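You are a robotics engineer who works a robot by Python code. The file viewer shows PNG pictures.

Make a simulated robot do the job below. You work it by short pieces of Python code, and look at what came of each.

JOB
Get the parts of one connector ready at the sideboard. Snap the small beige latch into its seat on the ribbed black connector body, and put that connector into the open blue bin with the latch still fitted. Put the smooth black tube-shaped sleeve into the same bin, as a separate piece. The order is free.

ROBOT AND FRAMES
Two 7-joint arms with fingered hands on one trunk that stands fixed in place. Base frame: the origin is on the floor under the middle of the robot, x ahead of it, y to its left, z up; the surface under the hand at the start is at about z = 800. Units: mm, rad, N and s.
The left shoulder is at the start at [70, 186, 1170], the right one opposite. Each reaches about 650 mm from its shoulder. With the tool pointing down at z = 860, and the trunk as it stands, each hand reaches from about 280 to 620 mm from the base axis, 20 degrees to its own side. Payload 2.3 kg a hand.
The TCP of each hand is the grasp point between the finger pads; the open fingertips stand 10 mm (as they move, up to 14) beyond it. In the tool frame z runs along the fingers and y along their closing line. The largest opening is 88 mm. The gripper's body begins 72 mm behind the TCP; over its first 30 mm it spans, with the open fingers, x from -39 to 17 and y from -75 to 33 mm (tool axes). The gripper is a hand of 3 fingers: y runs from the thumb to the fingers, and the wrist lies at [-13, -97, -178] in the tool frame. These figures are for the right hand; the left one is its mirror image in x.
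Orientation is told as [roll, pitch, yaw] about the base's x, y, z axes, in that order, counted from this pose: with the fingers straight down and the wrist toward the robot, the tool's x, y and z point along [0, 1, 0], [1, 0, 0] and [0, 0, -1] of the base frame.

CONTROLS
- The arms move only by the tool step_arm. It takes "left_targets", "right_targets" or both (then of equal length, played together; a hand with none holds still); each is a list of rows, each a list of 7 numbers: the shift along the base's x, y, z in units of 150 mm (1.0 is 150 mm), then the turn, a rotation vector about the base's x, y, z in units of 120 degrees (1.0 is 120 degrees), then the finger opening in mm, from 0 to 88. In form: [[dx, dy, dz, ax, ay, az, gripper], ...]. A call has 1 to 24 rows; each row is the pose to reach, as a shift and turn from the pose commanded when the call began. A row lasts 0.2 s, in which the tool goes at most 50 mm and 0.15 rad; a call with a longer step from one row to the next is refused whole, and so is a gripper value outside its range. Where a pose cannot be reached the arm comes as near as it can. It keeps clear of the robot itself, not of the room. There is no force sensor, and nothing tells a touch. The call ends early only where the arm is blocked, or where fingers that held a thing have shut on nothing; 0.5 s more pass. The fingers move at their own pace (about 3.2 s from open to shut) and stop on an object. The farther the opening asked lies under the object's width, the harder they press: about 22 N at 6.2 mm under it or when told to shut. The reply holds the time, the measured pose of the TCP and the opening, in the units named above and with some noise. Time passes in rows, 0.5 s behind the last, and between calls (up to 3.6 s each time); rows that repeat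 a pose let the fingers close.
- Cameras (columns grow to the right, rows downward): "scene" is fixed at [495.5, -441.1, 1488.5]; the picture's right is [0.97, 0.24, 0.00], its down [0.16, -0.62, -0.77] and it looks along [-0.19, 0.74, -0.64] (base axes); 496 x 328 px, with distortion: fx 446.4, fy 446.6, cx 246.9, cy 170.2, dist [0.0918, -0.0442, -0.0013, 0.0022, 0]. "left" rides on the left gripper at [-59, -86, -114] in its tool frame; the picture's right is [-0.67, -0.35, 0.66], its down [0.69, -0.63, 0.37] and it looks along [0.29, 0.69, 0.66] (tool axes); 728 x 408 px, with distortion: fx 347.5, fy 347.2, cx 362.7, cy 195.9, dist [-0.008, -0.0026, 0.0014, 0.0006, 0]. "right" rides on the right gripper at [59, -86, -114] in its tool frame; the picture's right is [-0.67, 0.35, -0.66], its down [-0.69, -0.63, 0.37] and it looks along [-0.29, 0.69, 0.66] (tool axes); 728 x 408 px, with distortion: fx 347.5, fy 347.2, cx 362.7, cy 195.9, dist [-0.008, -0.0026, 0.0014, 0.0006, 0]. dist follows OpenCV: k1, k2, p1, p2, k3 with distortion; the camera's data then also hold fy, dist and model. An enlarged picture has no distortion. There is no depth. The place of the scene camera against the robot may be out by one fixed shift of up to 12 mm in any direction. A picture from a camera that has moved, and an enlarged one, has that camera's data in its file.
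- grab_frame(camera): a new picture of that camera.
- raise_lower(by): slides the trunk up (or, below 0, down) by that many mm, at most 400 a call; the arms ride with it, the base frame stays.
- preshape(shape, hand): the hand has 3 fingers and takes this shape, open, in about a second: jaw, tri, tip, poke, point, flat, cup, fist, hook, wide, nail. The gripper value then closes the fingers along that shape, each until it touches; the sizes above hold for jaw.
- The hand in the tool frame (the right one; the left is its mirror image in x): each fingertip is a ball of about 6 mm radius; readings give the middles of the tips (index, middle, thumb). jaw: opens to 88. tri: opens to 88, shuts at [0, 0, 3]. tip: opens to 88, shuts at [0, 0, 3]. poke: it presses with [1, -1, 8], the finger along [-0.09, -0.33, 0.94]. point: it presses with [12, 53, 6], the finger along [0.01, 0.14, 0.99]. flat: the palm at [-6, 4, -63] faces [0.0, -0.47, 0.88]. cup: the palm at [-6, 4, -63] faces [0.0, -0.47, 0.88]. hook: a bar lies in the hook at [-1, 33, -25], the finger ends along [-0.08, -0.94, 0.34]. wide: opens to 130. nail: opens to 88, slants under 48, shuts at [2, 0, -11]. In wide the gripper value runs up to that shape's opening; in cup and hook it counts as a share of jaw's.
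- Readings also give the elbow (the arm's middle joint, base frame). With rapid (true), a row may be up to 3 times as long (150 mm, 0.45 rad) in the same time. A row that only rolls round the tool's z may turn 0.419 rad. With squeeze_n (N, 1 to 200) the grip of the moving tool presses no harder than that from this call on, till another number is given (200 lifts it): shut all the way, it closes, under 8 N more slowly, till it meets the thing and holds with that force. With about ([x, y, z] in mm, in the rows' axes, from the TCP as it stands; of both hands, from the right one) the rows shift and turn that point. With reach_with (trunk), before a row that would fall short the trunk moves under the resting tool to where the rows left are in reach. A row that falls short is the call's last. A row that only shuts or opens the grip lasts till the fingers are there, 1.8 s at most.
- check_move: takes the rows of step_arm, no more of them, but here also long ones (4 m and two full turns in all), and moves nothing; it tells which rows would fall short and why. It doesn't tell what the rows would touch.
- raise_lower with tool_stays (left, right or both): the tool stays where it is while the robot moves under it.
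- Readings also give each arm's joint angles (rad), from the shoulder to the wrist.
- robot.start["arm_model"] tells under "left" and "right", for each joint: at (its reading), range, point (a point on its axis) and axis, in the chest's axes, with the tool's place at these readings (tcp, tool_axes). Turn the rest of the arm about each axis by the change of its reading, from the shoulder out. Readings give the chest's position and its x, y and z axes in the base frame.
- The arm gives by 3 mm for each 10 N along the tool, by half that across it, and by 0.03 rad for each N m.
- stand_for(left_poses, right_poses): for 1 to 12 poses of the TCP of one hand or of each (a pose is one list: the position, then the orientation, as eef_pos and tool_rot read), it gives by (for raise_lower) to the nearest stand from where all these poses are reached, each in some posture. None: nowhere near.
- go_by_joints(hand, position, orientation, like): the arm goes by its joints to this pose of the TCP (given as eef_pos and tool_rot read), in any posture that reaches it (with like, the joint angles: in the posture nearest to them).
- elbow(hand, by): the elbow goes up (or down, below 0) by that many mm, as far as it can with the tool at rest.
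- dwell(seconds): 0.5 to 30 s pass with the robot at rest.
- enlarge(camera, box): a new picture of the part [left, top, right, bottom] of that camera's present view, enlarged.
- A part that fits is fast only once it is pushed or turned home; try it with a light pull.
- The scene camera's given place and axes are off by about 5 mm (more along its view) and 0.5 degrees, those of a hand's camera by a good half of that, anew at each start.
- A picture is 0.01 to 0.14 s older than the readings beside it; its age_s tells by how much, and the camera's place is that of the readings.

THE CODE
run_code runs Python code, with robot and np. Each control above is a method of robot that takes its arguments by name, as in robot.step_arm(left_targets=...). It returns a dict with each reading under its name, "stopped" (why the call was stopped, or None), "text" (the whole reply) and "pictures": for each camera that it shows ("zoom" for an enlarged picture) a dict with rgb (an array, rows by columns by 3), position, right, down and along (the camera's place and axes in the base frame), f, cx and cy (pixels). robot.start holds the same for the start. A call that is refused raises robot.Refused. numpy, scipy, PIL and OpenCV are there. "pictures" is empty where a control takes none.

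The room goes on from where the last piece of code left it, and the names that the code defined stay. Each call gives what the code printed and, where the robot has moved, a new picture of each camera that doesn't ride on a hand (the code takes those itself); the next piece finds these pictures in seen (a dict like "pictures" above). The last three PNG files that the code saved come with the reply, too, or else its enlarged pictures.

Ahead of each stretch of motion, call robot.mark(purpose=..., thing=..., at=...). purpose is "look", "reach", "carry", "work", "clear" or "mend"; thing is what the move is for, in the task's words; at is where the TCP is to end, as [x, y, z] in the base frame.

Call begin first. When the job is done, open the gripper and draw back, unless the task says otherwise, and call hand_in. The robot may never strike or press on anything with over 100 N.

Request:
begin()

```text
The code runs in /workdir/runs/start0.
clock: 0.0
left_eef_pos: [254.0, 371.8, 1125.7]
left_tool_rot: [-0.002, -0.001, 0.0]
left_finger_gap: 87.7
left_shape: jaw
left_fingertips: [[-4.1, 49.1, 1.7], [9.5, 49.9, 3.3], [0.3, -49.9, 1.1]]
left_joint angles: [2.747, -0.108, -1.457, 2.143, -1.998, 1.257, 1.204]
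left_elbow: [163.1, 185.0, 1377.7]
right_eef_pos: [431.4, 19.6, 1114.0]
right_tool_rot: [0.0, -0.001, 0.002]
right_finger_gap: 87.6
right_shape: jaw
right_fingertips: [[4.5, 49.0, 2.5], [-8.6, 49.9, 2.5], [0.2, -50.5, 1.0]]
right_joint angles: [2.557, -0.037, 0.883, 1.567, 2.002, 0.915, -1.806]
right_elbow: [210.0, -159.4, 1351.1]
trunk travel left (down, up): [-728.0, 112.0]
chest position: [3.9, 1.4, 1169.8]
chest axes: [[1.0, 0.0002, -0.0037], [-0.0002, 1.0, -0.002], [0.0037, 0.002, 1.0]]
at 0 s; pictures: scene
```

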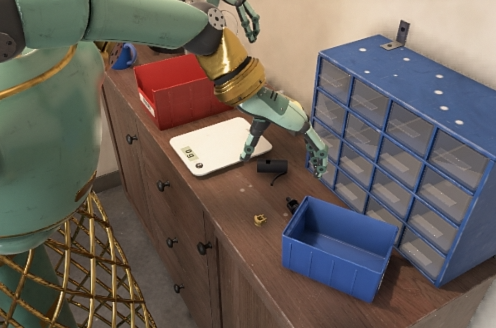

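```python
import numpy as np, cv2
from PIL import Image
print(robot.start.keys())
print(robot.start['arm_model'])
for k,v in robot.start['pictures'].items():
    print(k,{a:b for a,b in v.items() if a!='rgb'})
def save(p,name,scale=1):
    im=Image.fromarray(np.asarray(p['rgb']).astype(np.uint8))
    if scale!=1: im=im.resize((int(im.width*scale),int(im.height*scale)),Image.LANCZOS)
    im.save(name)
z=robot.enlarge(camera='scene',box=[230,145,330,235])
print(z['text'])
z1=z['pictures']['zoom']; print({a:b for a,b in z1.items() if a!='rgb'}, z1['rgb'].shape)
save(z1,'z1.png')
r=robot.grab_frame(camera='right'); r0=r['pictures']['right']; save(r0,'r0.png',1.5)
l=robot.grab_frame(camera='left'); l0=l['pictures']['left']; save(l0,'l0.png',1.5)
print({a:b for a,b in r0.items() if a!='rgb'})
```

```text
dict_keys(['stopped', 'text', 'clock', 'left_eef_pos', 'left_tool_rot', 'left_finger_gap', 'left_shape', 'left_fingertips', 'left_joint angles', 'left_elbow', 'right_eef_pos', 'right_tool_rot', 'right_finger_gap', 'right_shape', 'right_fingertips', 'right_joint angles', 'right_elbow', 'trunk travel left (down, up)', 'chest position', 'chest axes', 'pictures', 'arm_model'])
{'left': {'at': [2.74662, -0.10856, -1.45665, 2.14344, -1.9991, 1.25611, 1.20393], 'range': [[-1.15192, 2.96706], [-0.40143, 2.56563], [-2.56563, 2.56563], [0.03491, 2.51327], [-2.86234, 2.86234], [-2.00713, 2.00713], [-3.00197, 3.00197]], 'point': [[65.7, 129.9, 0.2], [65.7, 183.6, 0.3], [91.7, 176.1, 63.4], [155.8, 181.2, 211.9], [159.4, 251.5, 200.0], [147.6, 379.3, 135.5], [181.0, 379.5, 91.9]], 'axis': [[0.0, -1.0, -0.002], [-0.9244, -0.0008, 0.3814], [-0.3791, 0.1101, -0.9188], [-0.9137, 0.1124, 0.3905], [0.0825, -0.8897, 0.4491], [-0.7414, -0.3559, -0.5689], [-0.6077, -0.0033, 0.7941]], 'slides': [False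, False, False, False, False, False, False], 'tcp': [245.8, 367.4, -41.6], 'tool_axes': [[0.0003, 1.0, 0.0044], [1.0, -0.0004, 0.0074], [0.0074, 0.0044, -1.0]]}, 'right': {'at': [2.55638, -0.03718, 0.88226, 1.56818, 2.00242, 0.91438, -1.80624], 'range': [[-1.15192, 2.96706], [-0.40143, 2.56563], [-2.56563, 2.56563], [0.03491, 2.51327], [-2.86234, 2.86234], [-2.00713, 2.00713], [-3.00197, 3.00197]], 'point': [[65.7, -134.5, -0.3], [65.7, -188.2, -0.4], [103.4, -185.8, 56.9], [203.2, -162.3, 182.1], [250.7, -109.4, 176.4], [324.9, 1.6, 123.4], [358.3, 1.8, 79.7]], 'axis': [[0.0, -1.0, -0.002], [0.8356, 0.0011, -0.5493], [0.549, 0.0354, 0.8351], [-0.6582, 0.6341, 0.4058], [0.5167, 0.7725, -0.3692], [-0.7727, 0.2349, -0.5897], [0.6075, 0.0041, -0.7943]], 'slides': [False, False, False, False, False, False, False], 'tcp': [423.0, 15.1, -53.7], 'tool_axes': [[-0.0011, 1.0, 0.0043], [1.0, 0.0011, 0.0071], [0.0071, 0.0043, -1.0]]}}
scene {'position': array([ 495.5, -441.1, 1488.5]), 'right': array([0.9696, 0.2448, 0.    ]), 'down': array([ 0.1568, -0.6211, -0.7679]), 'along': array([-0.188 ,  0.7445, -0.6406]), 'f': 446.4, 'cx': 246.9, 'cy': 170.2, 'fy': 446.6, 'dist': array([ 0.0918, -0.0442, -0.0013,  0.0022,  0.    ]), 'model': 'radial', 'age_s': 0.092}
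right {'position': array([ 346.9,   78.1, 1228.3]), 'right': array([ 0.35  , -0.6695,  0.6551]), 'down': array([-0.6296, -0.686 , -0.3646]), 'along': array([ 0.6936, -0.2848, -0.6617]), 'f': 347.5, 'cx': 362.7, 'cy': 195.9, 'fy': 347.2, 'dist': array([-0.008 , -0.0026,  0.0014,  0.0006,  0.    ]), 'model': 'radial', 'age_s': 0.116}
left {'position': array([ 170.2,  312.5, 1240. ]), 'right': array([-0.3479, -0.6699, -0.6558]), 'down': array([-0.6291,  0.6855, -0.3664]), 'along': array([ 0.6951,  0.2852, -0.6599]), 'f': 347.5, 'cx': 362.7, 'cy': 195.9, 'fy': 347.2, 'dist': array([-0.008 , -0.0026,  0.0014,  0.0006,  0.    ]), 'model': 'radial', 'age_s': 0.12}
3.61 times; it has an f, cx and cy of its own
{'position': array([ 495.5, -441.1, 1488.5]), 'right': array([0.9696, 0.2448, 0.    ]), 'down': array([ 0.1568, -0.6211, -0.7679]), 'along': array([-0.188 ,  0.7445, -0.6406]), 'f': 1610.9, 'cx': 129.1, 'cy': 90.8, 'age_s': 0.092} (324, 496, 3)
{'position': array([ 346.9,   78.1, 1228.3]), 'right': array([ 0.35  , -0.6695,  0.6551]), 'down': array([-0.6296, -0.686 , -0.3646]), 'along': array([ 0.6936, -0.2848, -0.6617]), 'f': 347.5, 'cx': 362.7, 'cy': 195.9, 'fy': 347.2, 'dist': array([-0.008 , -0.0026,  0.0014,  0.0006,  0.    ]), 'model': 'radial', 'age_s': 0.116}
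at 0 s; pictures: z1.png, r0.png, l0.png
```

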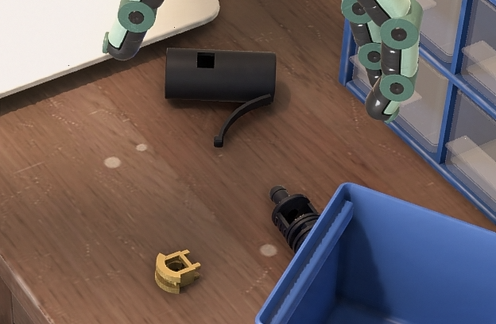

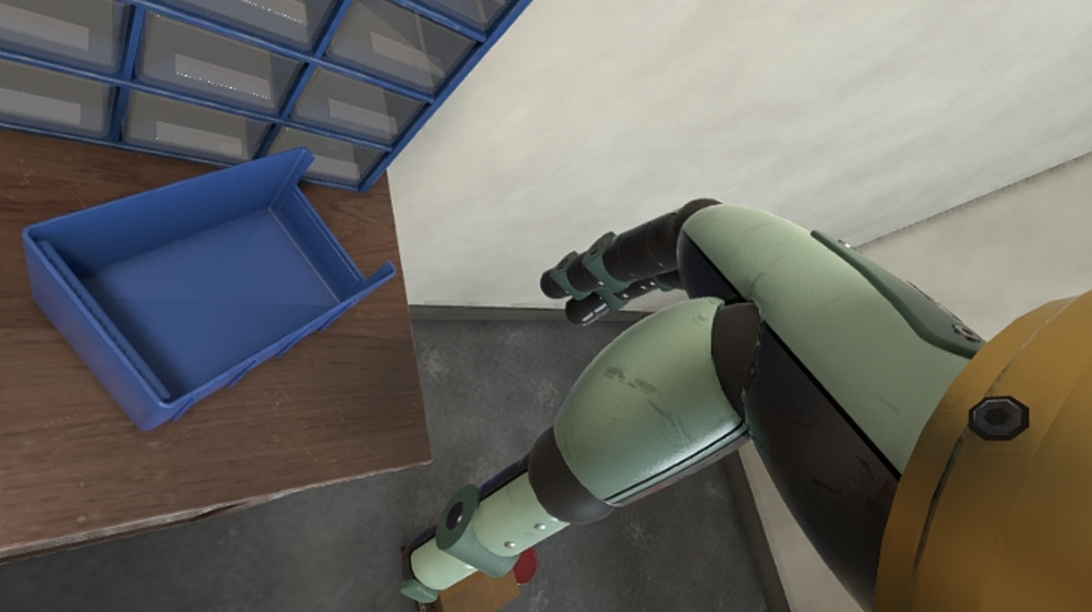

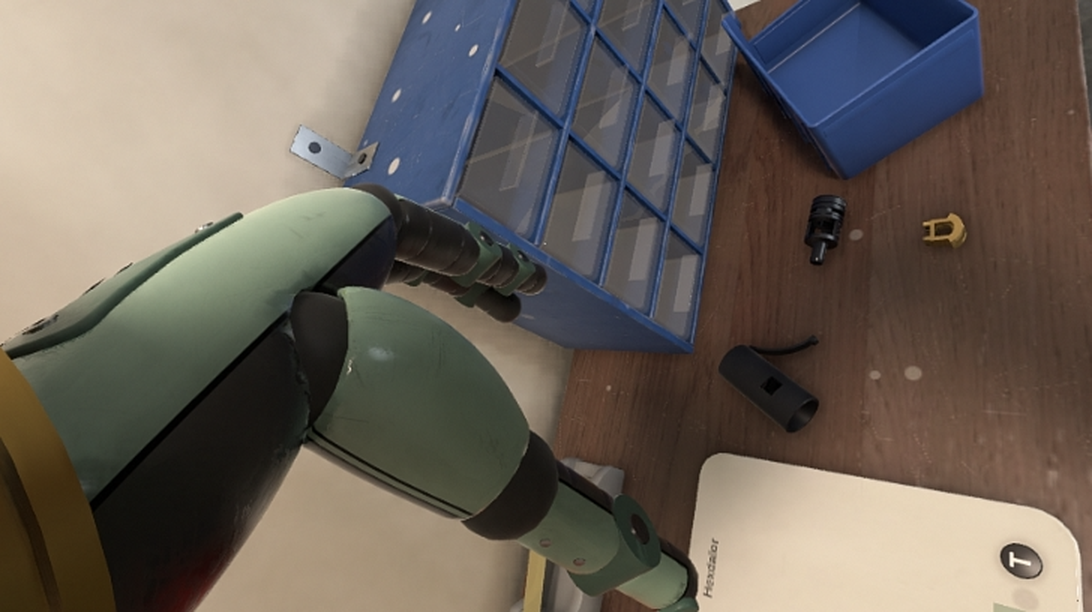

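```python
def zoom(cam,cx,cy,w,name=None,scale=2):
    W,H=(496,328) if cam=='scene' else (728,408)
    h=w*H/W
    z=robot.enlarge(camera=cam,box=[cx-w/2,cy-h/2,cx+w/2,cy+h/2])
    p=z['pictures']['zoom']
    if name: save(p,name,scale)
    print(z['text'][:80], p['rgb'].shape)
    return p
sl=zoom('scene',260,220,82,'sl.png',2.5)
sc=zoom('scene',292,205,82,'sc.png',2.5)
ll=zoom('left',590,152,121,'ll.png',2)
```

```text
6.00 times; it has an f, cx and cy of its own (324, 496, 3)
6.00 times; it has an f, cx and cy of its own (324, 496, 3)
5.93 times; it has an f, cx and cy of its own (409, 728, 3)
at 0 s; pictures: sl.png, sc.png, ll.png
```

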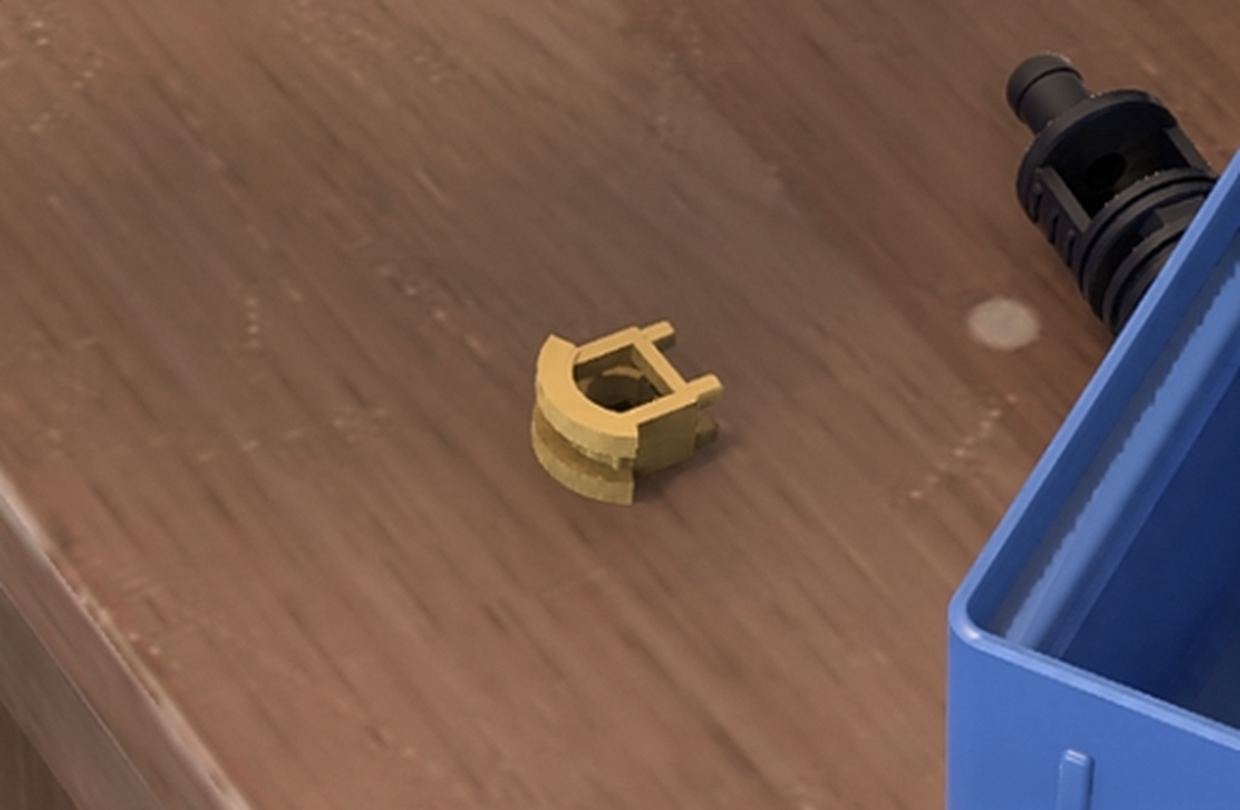

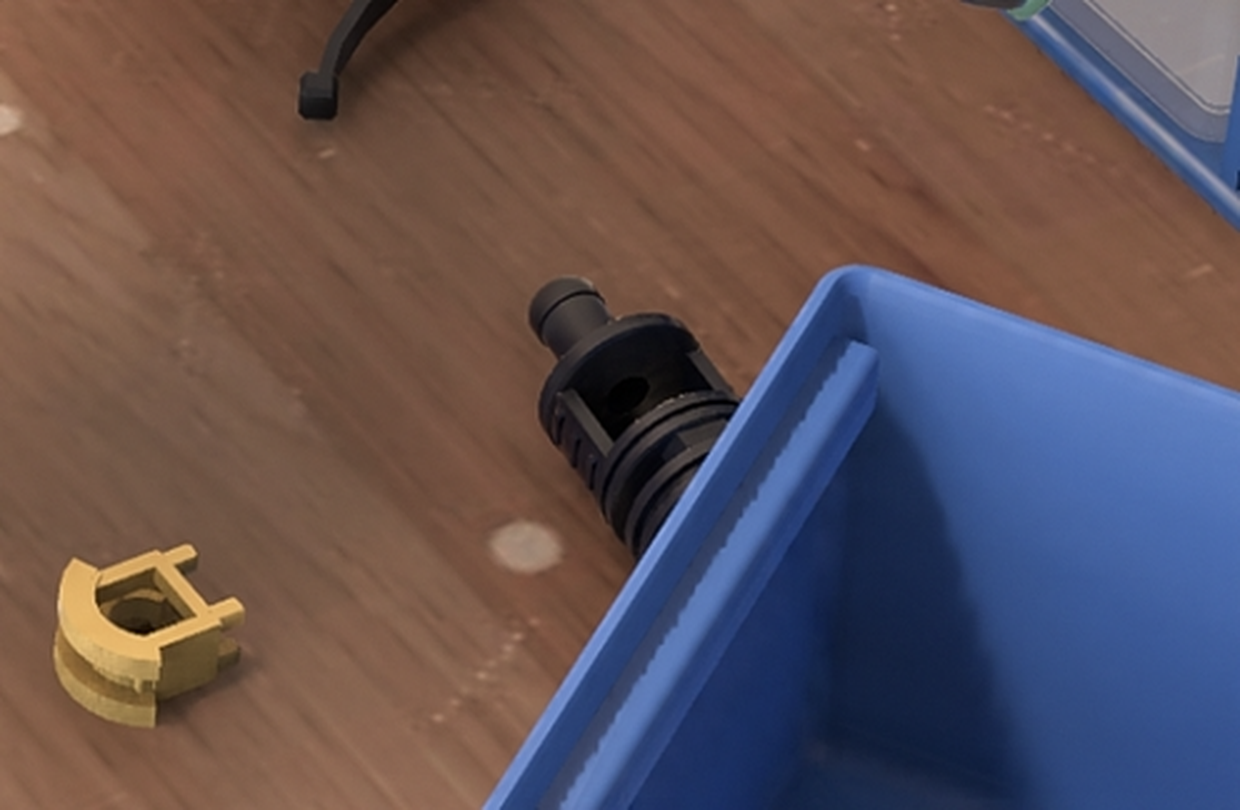

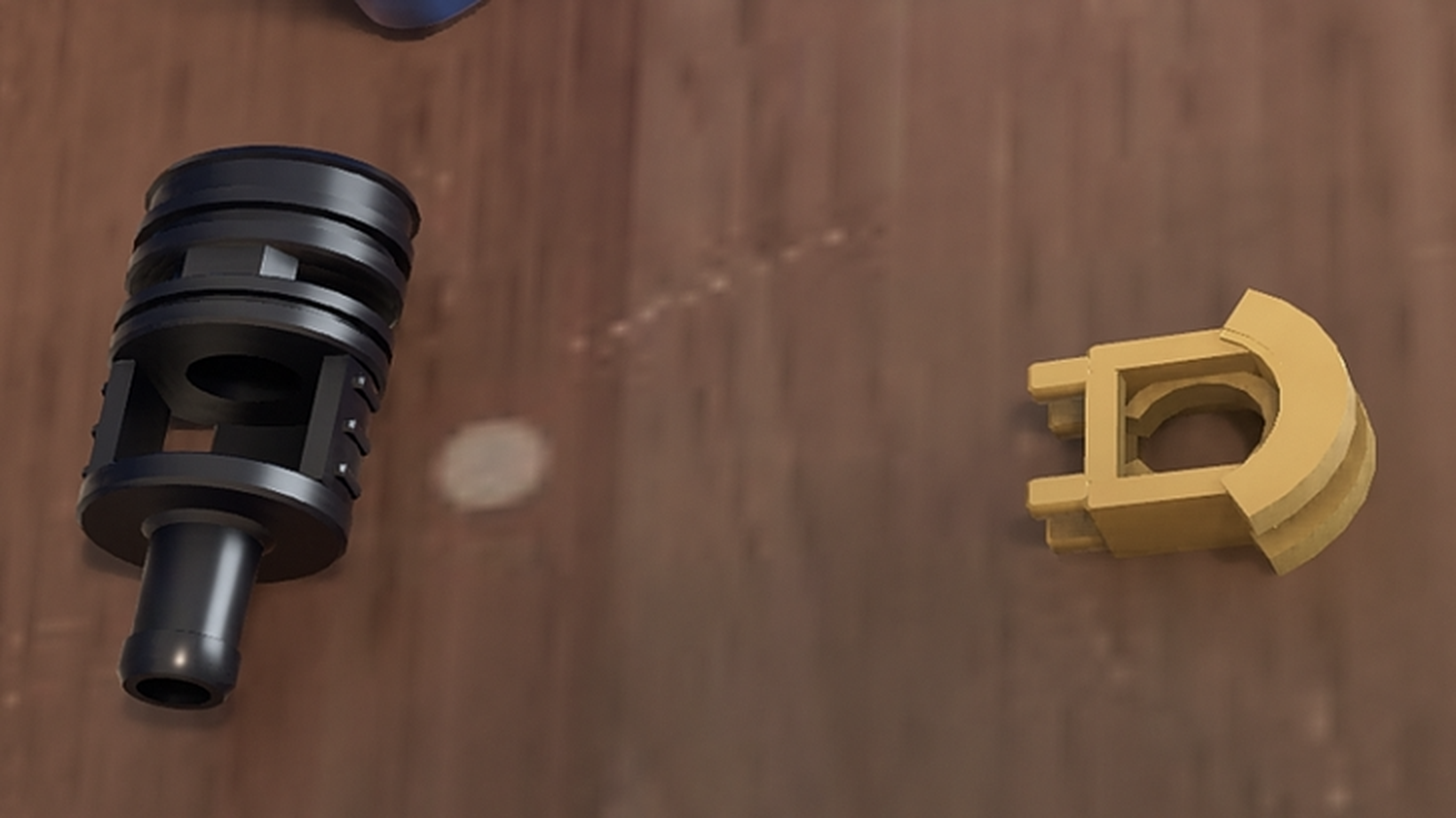

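```python
def ray(p,u,v):
    fx=p['f']; fy=p.get('fy',fx)
    if 'dist' in p:
        K=np.array([[fx,0,p['cx']],[0,fy,p['cy']],[0,0,1]])
        x,y=cv2.undistortPoints(np.array([[[u,v]]],float),K,np.array(p['dist']))[0,0]
    else: x,y=(u-p['cx'])/fx,(v-p['cy'])/fy
    d=np.array(p['along'])+x*np.array(p['right'])+y*np.array(p['down'])
    return np.array(p['position'],float), d/np.linalg.norm(d)
def proj(p,P):
    P=np.atleast_2d(P)-np.array(p['position'])
    c=np.stack([P@p['right'],P@p['down'],P@p['along']],1)
    fx=p['f']; fy=p.get('fy',fx)
    K=np.array([[fx,0,p['cx']],[0,fy,p['cy']],[0,0,1]])
    uv,_=cv2.projectPoints(c,np.zeros(3),np.zeros(3),K,np.array(p.get('dist',np.zeros(5)),float))
    return uv[:,0]
def onz(p,u,v,z):
    o,d=ray(p,u,v); return o+d*(z-o[2])/d[2]
def tri(*rays):
    A=np.zeros((3,3));b=np.zeros(3)
    for o,d in rays:
        M=np.eye(3)-np.outer(d,d);A+=M;b+=M@o
    X=np.linalg.solve(A,b)
    return X,[np.linalg.norm(np.cross(X-o,d)) for o,d in rays]
def S(u,v,s): return ((u+.5)/s-.5,(v+.5)/s-.5)
np.set_printoptions(precision=2,suppress=True)
pairs={'capR(-y) top':((637,437),(1250,290)),'capL(+y) top':((554,335),(1255,533)),'legR top tip':((718,380),(1030,377)),'legL top tip':((671,325),(1028,493)),'spot':((1003,323),(493,464))}
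for k,(a,b) in pairs.items():
    print(k,tri(ray(sl,*S(*a,2.5)),ray(ll,*S(*b,2))))
def gam(p,name,box=None,scale=3,g=0.5):
    a=np.asarray(p['rgb']).astype(float)/255
    a=(np.clip(a,0,1)**g*255).astype(np.uint8)
    im=Image.fromarray(a)
    if box: im=im.crop(box)
    im=im.resize((int(im.width*scale),int(im.height*scale)),Image.BICUBIC); im.save(name)
gam(ll,'a.png',(20,50,240,380),3.5)
gam(ll,'b.png',(490,120,710,310),5,0.8)
gam(sc,'c.png',(190,90,330,240),6,0.5)
```

```text
capR(-y) top (array([367.27, 182.06, 819.53]), [np.float64(0.8444121863567998), np.float64(0.8444121863568566)])
capL(+y) top (array([350.87, 199.14, 818.08]), [np.float64(1.5592409822541053), np.float64(1.559240982254131)])
legR top tip (array([375.34, 197.54, 817.2 ]), [np.float64(0.8337215571996689), np.float64(0.8337215571997905)])
legL top tip (array([366.71, 206.18, 817.34]), [np.float64(0.8666820928337206), np.float64(0.8666820928336785)])
spot (array([410.44, 229.03, 806.11]), [np.float64(0.7072247150513368), np.float64(0.7072247150513578)])
at 0 s; pictures: a.png, b.png, c.png
```

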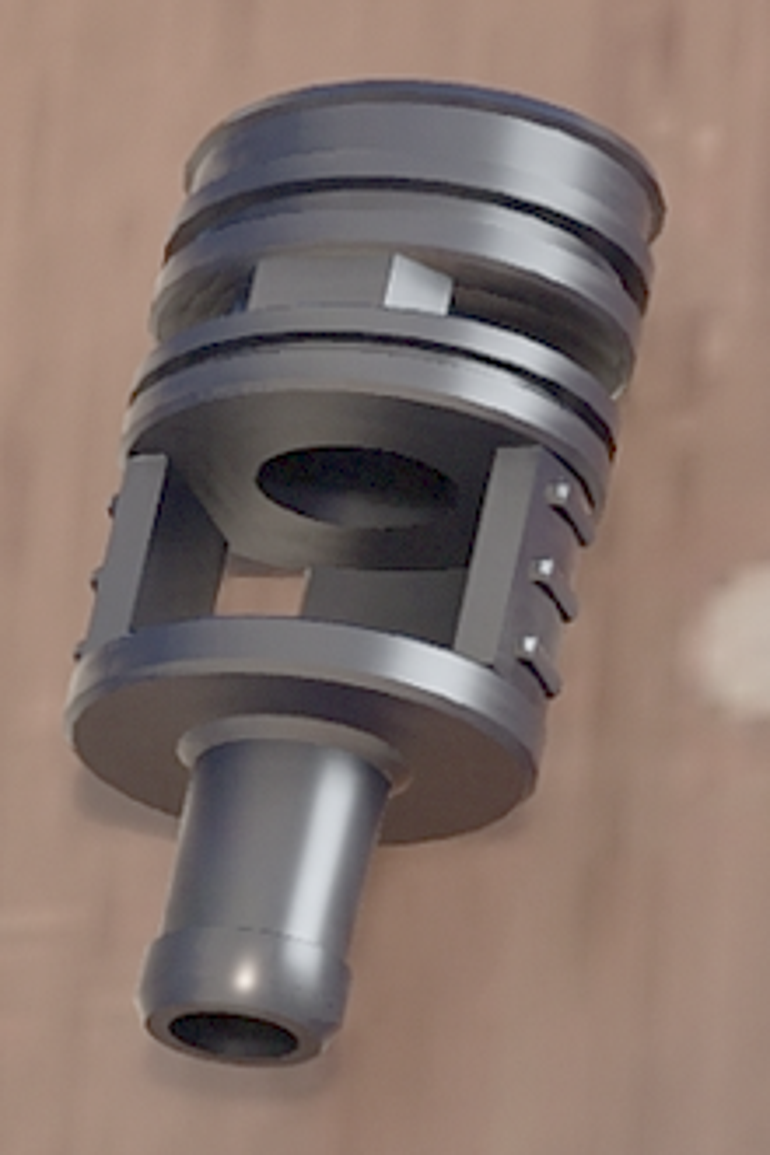

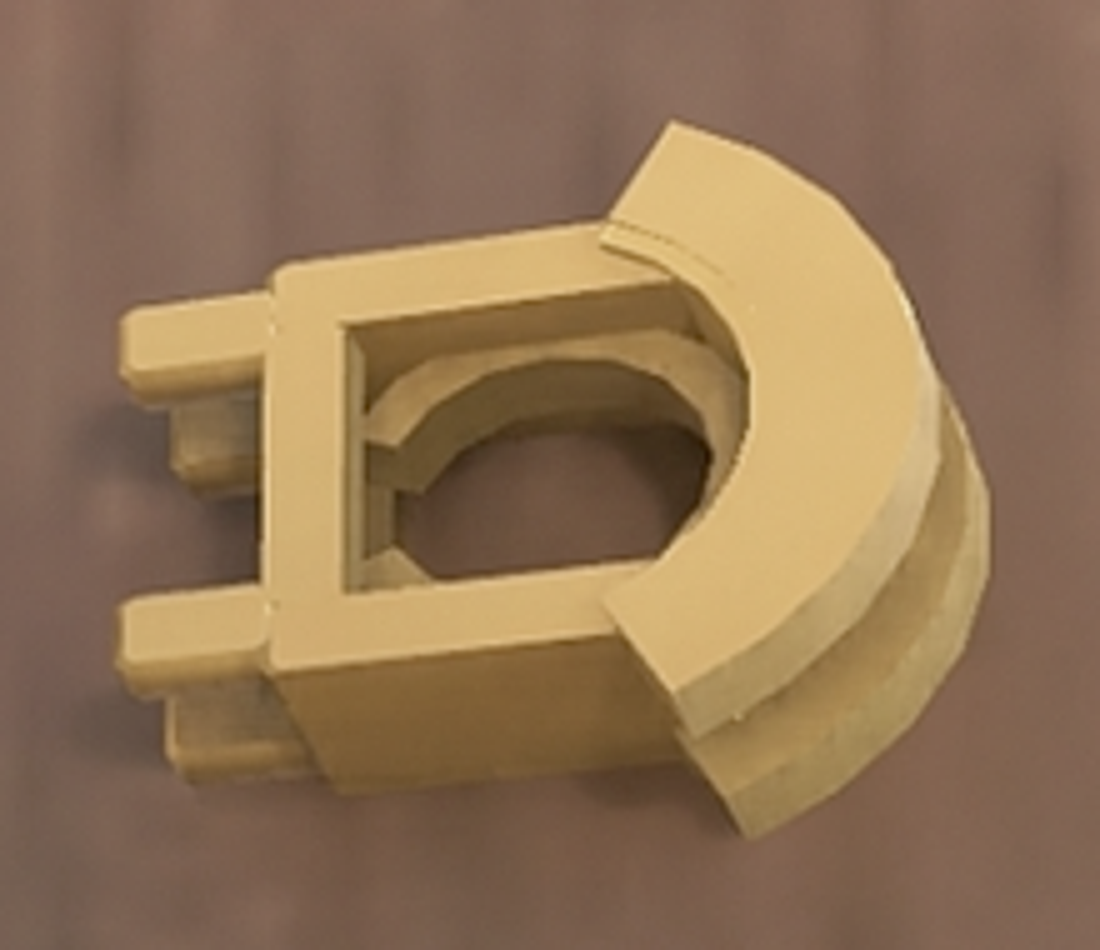

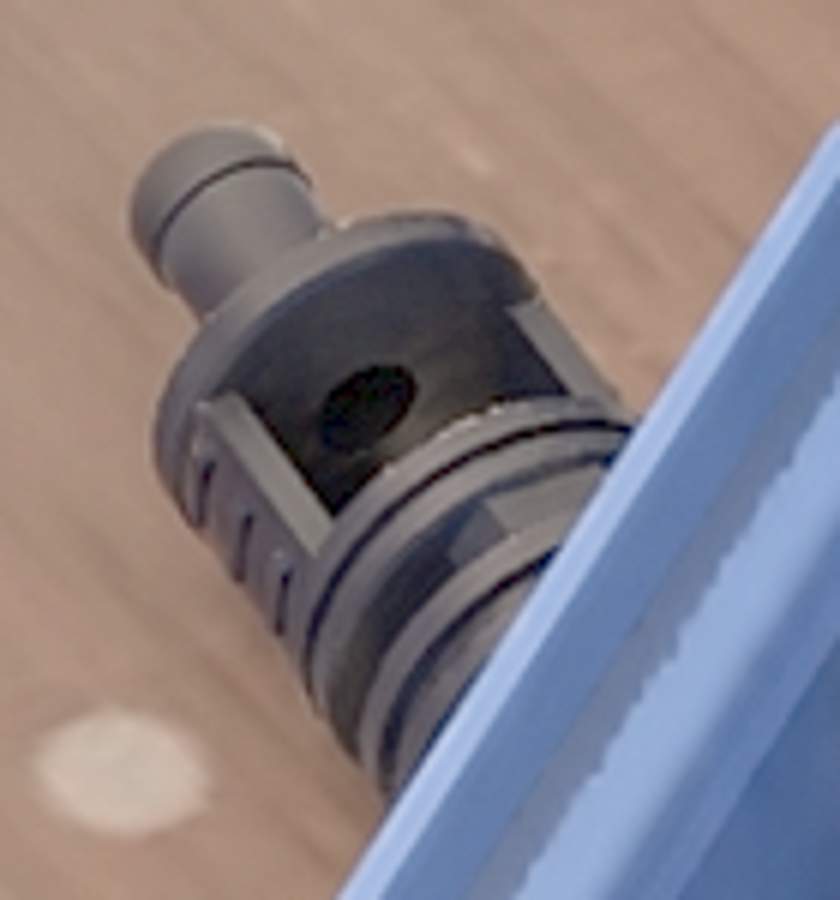

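```python
s0=robot.start['pictures']['scene']
def ortho(p,x0,x1,y0,y1,z,res,name=None,grid=50,g=1):
    xs=np.arange(x1,x0,-res); ys=np.arange(y1,y0,-res)
    Y,X=np.meshgrid(ys,xs)
    P=np.stack([X.ravel(),Y.ravel(),np.full(X.size,z)],1).astype(float)
    uv=proj(p,P).reshape(X.shape+(2,)).astype(np.float32)
    im=cv2.remap(np.asarray(p['rgb']).astype(np.uint8),uv[...,0],uv[...,1],cv2.INTER_CUBIC)
    im=((im/255.)**g*255).astype(np.uint8)
    if grid:
        for x in np.arange(np.ceil(x0/grid)*grid,x1,grid):
            r=int(round((x1-x)/res)); im[r:r+1,::3]=(255,255,0); cv2.putText(im,'%g'%x,(2,r-2),0,0.4,(255,255,255),1)
        for y in np.arange(np.ceil(y0/grid)*grid,y1,grid):
            c=int(round((y1-y)/res)); im[::3,c:c+1]=(255,255,0); cv2.putText(im,'%g'%y,(c+2,12),0,0.4,(255,255,255),1)
    if name: Image.fromarray(im).save(name)
    return im
ortho(s0,100,850,-150,650,805,0.8,'m1.png')
ortho(l0,100,850,-150,650,805,0.8,'m2.png')
save(s0,'s0.png',3)
```

```text
at 0 s; pictures: m1.png, m2.png, s0.png
```

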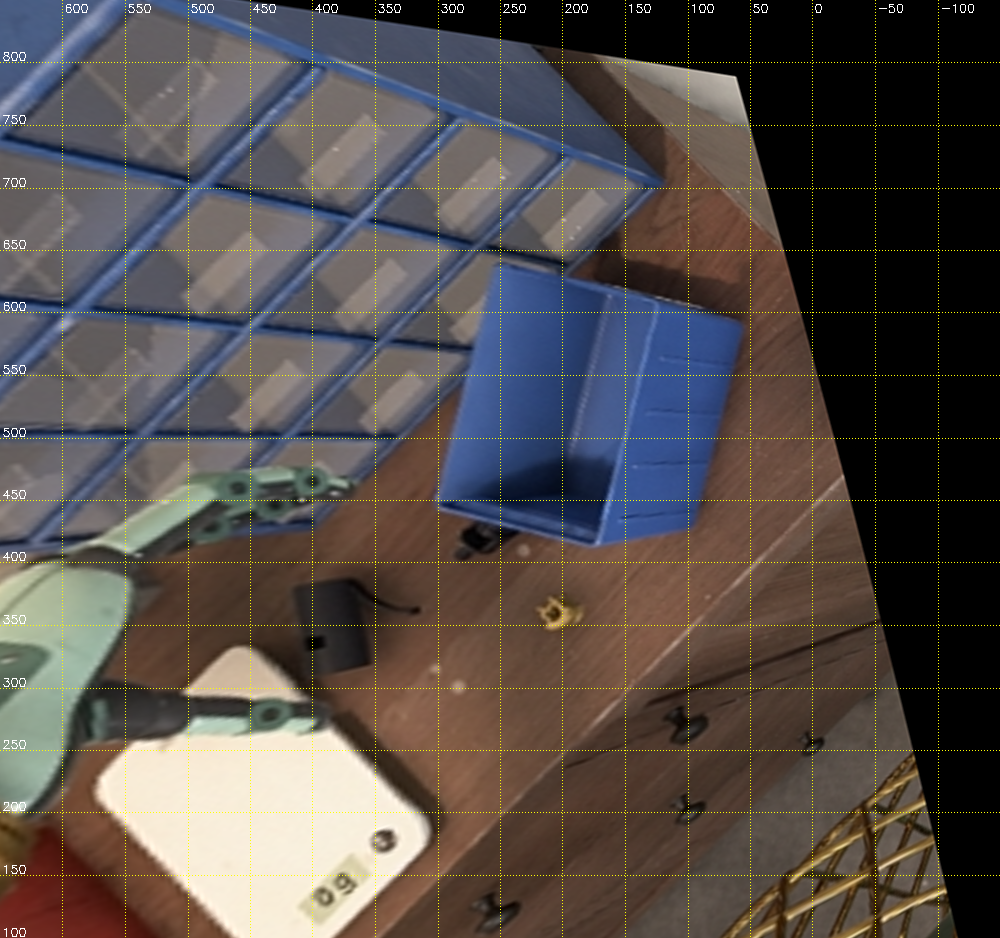

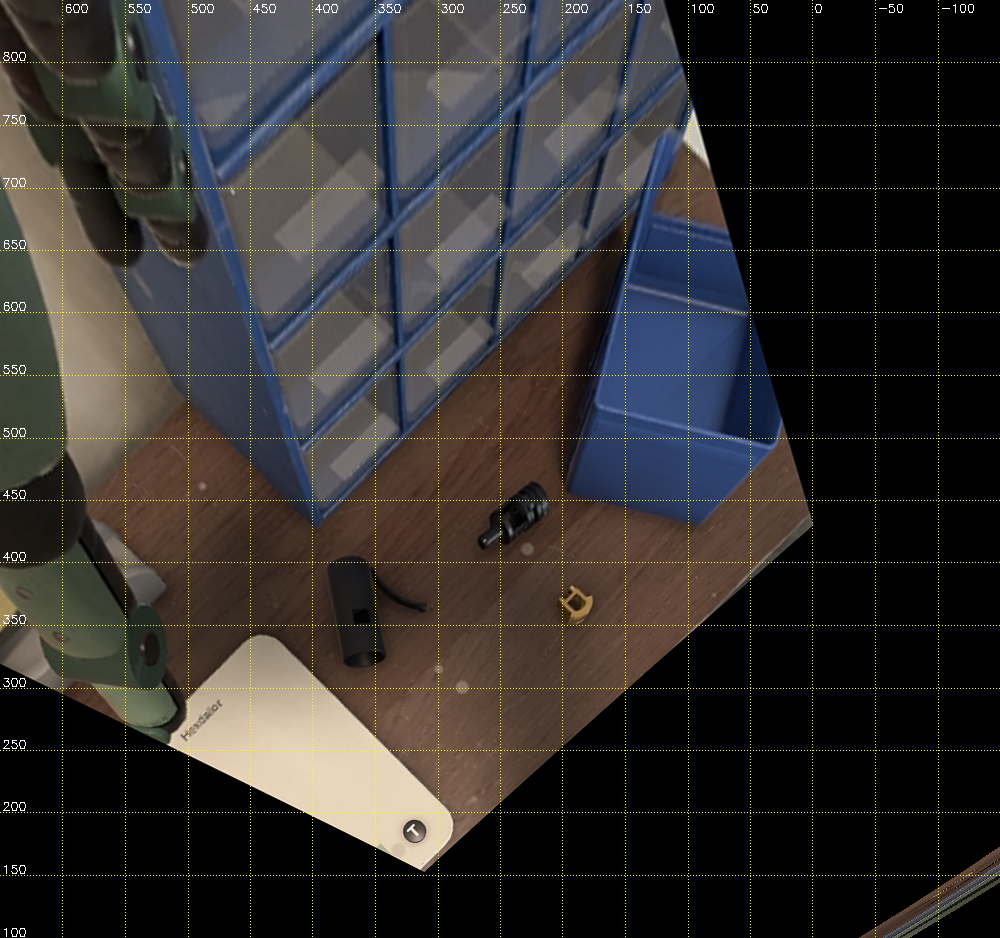

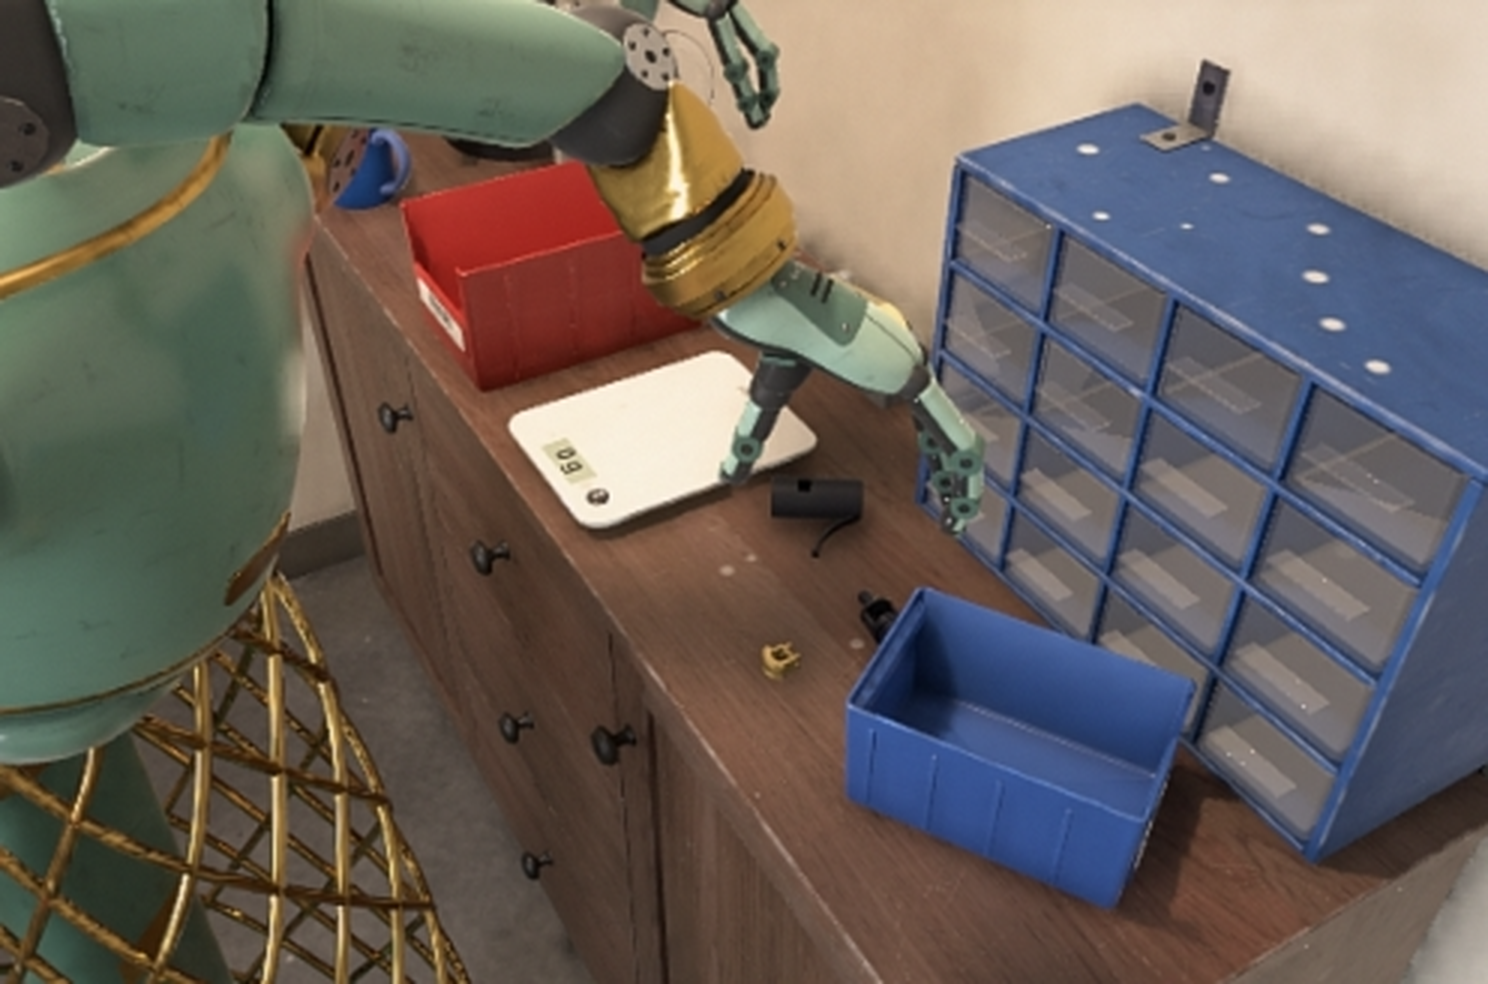

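```python
ortho(ll,340,385,170,215,817.5,0.05,'a.png',grid=5)
ls=zoom('left',515,255,121,'b.png',2); gam(ls,'b.png',None,2,0.55)
ss=zoom('scene',272,170,82,'c.png',2.5); gam(ss,'c.png',None,2.5,0.6)
```

```text
6.00 times; it has an f, cx and cy of its own (409, 728, 3)
5.99 times; it has an f, cx and cy of its own (324, 496, 3)
at 0 s; pictures: a.png, b.png, c.png
```

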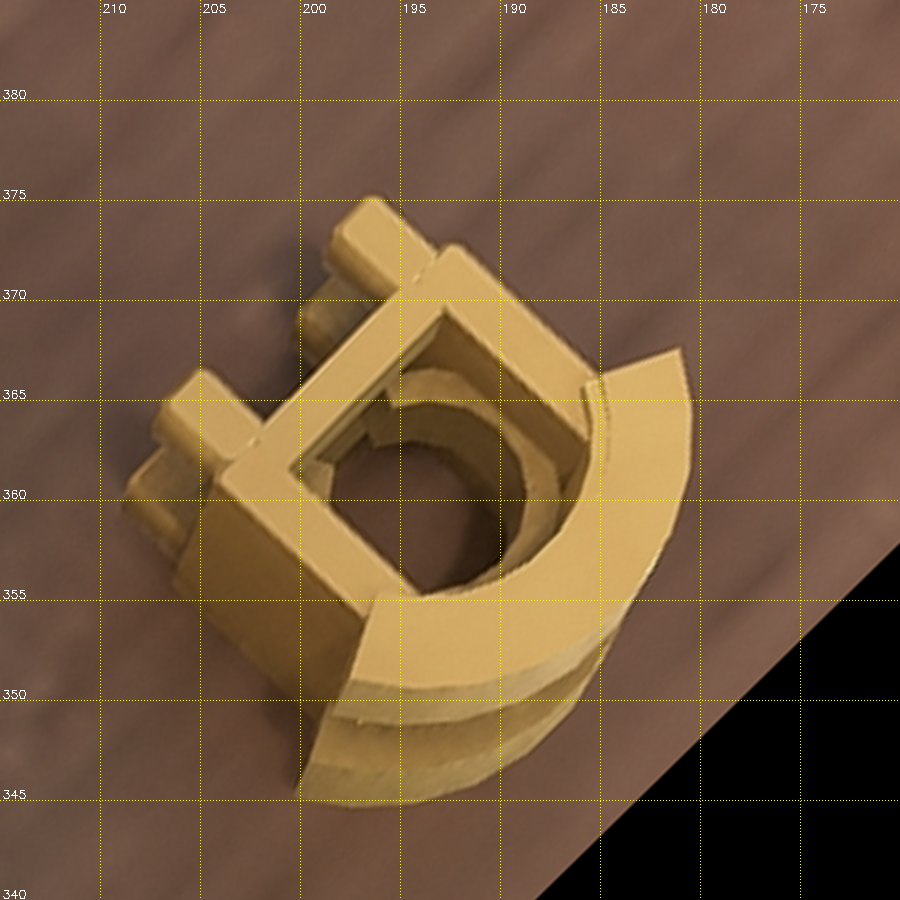

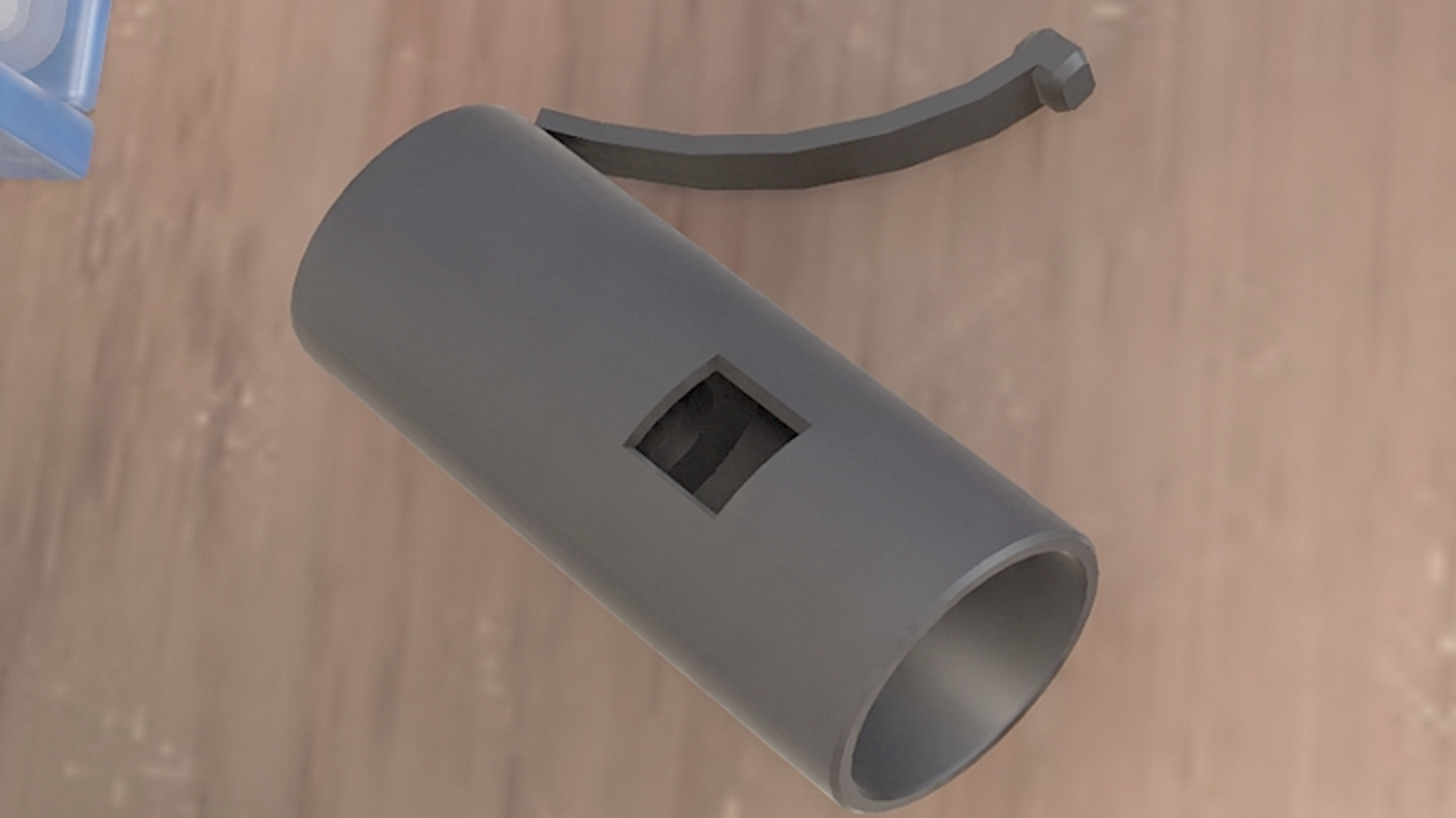

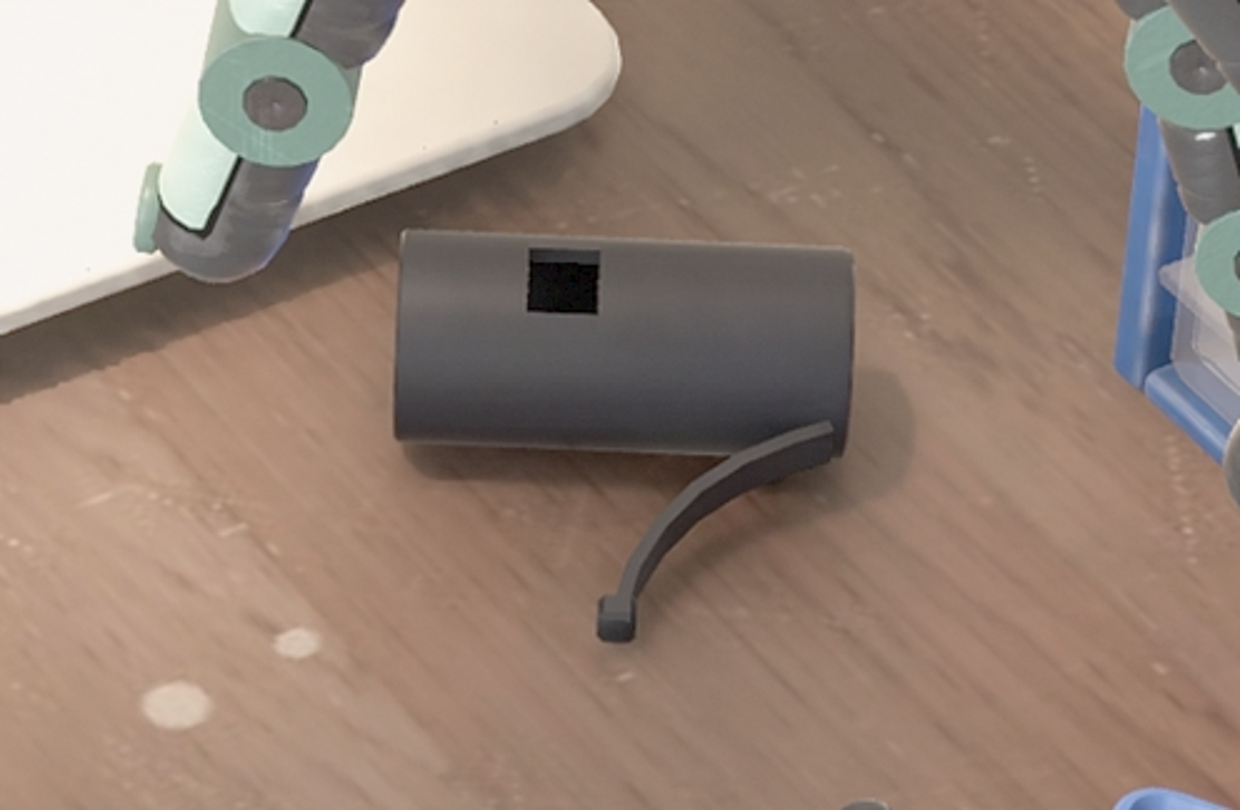

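```python
from scipy.spatial.transform import Rotation as Rot
for k,(a,b) in {'rim -x-y':((847,703),(163,410)),'rim -x+y':((920,588),(24,230)),'rim +x+y':((1195,680),(305,148)),'rim +x-y':((1145,822),(392,263))}.items():
    print(k,tri(ray(s0,*S(*a,3)),ray(r0,*S(*b,1.5))))
# sleeve window corners, strap
for k,(a,b) in {'w1':((528,248),(717,515)),'w2':((601,250),(623,445)),'w3':((599,315),(718,354)),'w4':((527,312),(810,426)),'strap':((830,421),(541,109)),'knob':((617,603),(1050,48))}.items():
    print(k,tri(ray(ss,*S(*a,2.5)),ray(ls,*S(*b,2))))
for a in [(400,335),(850,353),(403,230),(396,438)]: print(onz(ss,*S(*a,2.5),821))
print(onz(ls,*S(965,672,2),821))
R0=np.array([[0,1,0],[1,0,0],[0,0,-1]],float).T
def Rt(rpy): return Rot.from_euler('xyz',rpy).as_matrix()@R0
def rpy(R): return Rot.from_matrix(R@R0.T).as_euler('xyz')
def ori(yaw,lean=0,pitch=0):
    # lean>0: wrist leans to tool +x side ; pitch>0: wrist rises (leans to tool +y)
    R=Rt([0,0,np.radians(yaw)])
    R=R@Rot.from_euler('y',-lean,degrees=True).as_matrix()@Rot.from_euler('x',pitch,degrees=True).as_matrix()
    return R
print(ori(0,45)@np.array([0,0,-100]), ori(0,0,20)@np.array([0,0,-100]))
poses=[([340,365,821],ori(-78)),([535,122,826],ori(-12)),([362,192,812],ori(-45,-45)),([430,245,830],ori(42,45)),([440,233,818],ori(42)),([480,135,822],ori(-12))]
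print(robot.stand_for(left_poses=[list(p)+list(rpy(R)) for p,R in poses])['text'])
```

```text
rim -x-y (array([425.79,  92.55, 896.42]), [np.float64(1.2098763781886512), np.float64(1.2098763781886193)])
rim -x+y (array([453.47, 200.81, 897.79]), [np.float64(1.871654389744335), np.float64(1.8716543897443112)])
rim +x+y (array([620.73, 161.93, 896.03]), [np.float64(0.0993324042589534), np.float64(0.09933240425900354)])
rim +x-y (array([598.19,  56.94, 890.39]), [np.float64(3.8882864687442122), np.float64(3.888286468744294)])
w1 (array([337.15, 363.14, 837.78]), [np.float64(0.8500224717432467), np.float64(0.8500224717434384)])
w2 (array([348.25, 365.71, 837.51]), [np.float64(0.8973935262328231), np.float64(0.8973935262327407)])
w3 (array([350.63, 353.48, 834.54]), [np.float64(0.8571794488335805), np.float64(0.857179448833519)])
w4 (array([339.62, 351.48, 834.55]), [np.float64(0.8513430501069029), np.float64(0.8513430501067825)])
strap (array([388.18, 351.61, 822.31]), [np.float64(0.7312127163232939), np.float64(0.7312127163232901)])
knob (array([362.94, 311.5 , 813.54]), [np.float64(0.8597693851902197), np.float64(0.8597693851903628)])
[318.78 358.14 821.  ]
[388.53 371.13 821.  ]
[313.16 384.32 821.  ]
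[323.93 333.37 821.  ]
[317.34 356.71 821.  ]
[ 0.   70.71 70.71] [34.2   0.   93.97]
by: -100.0
at 0 s; pictures: scene
```

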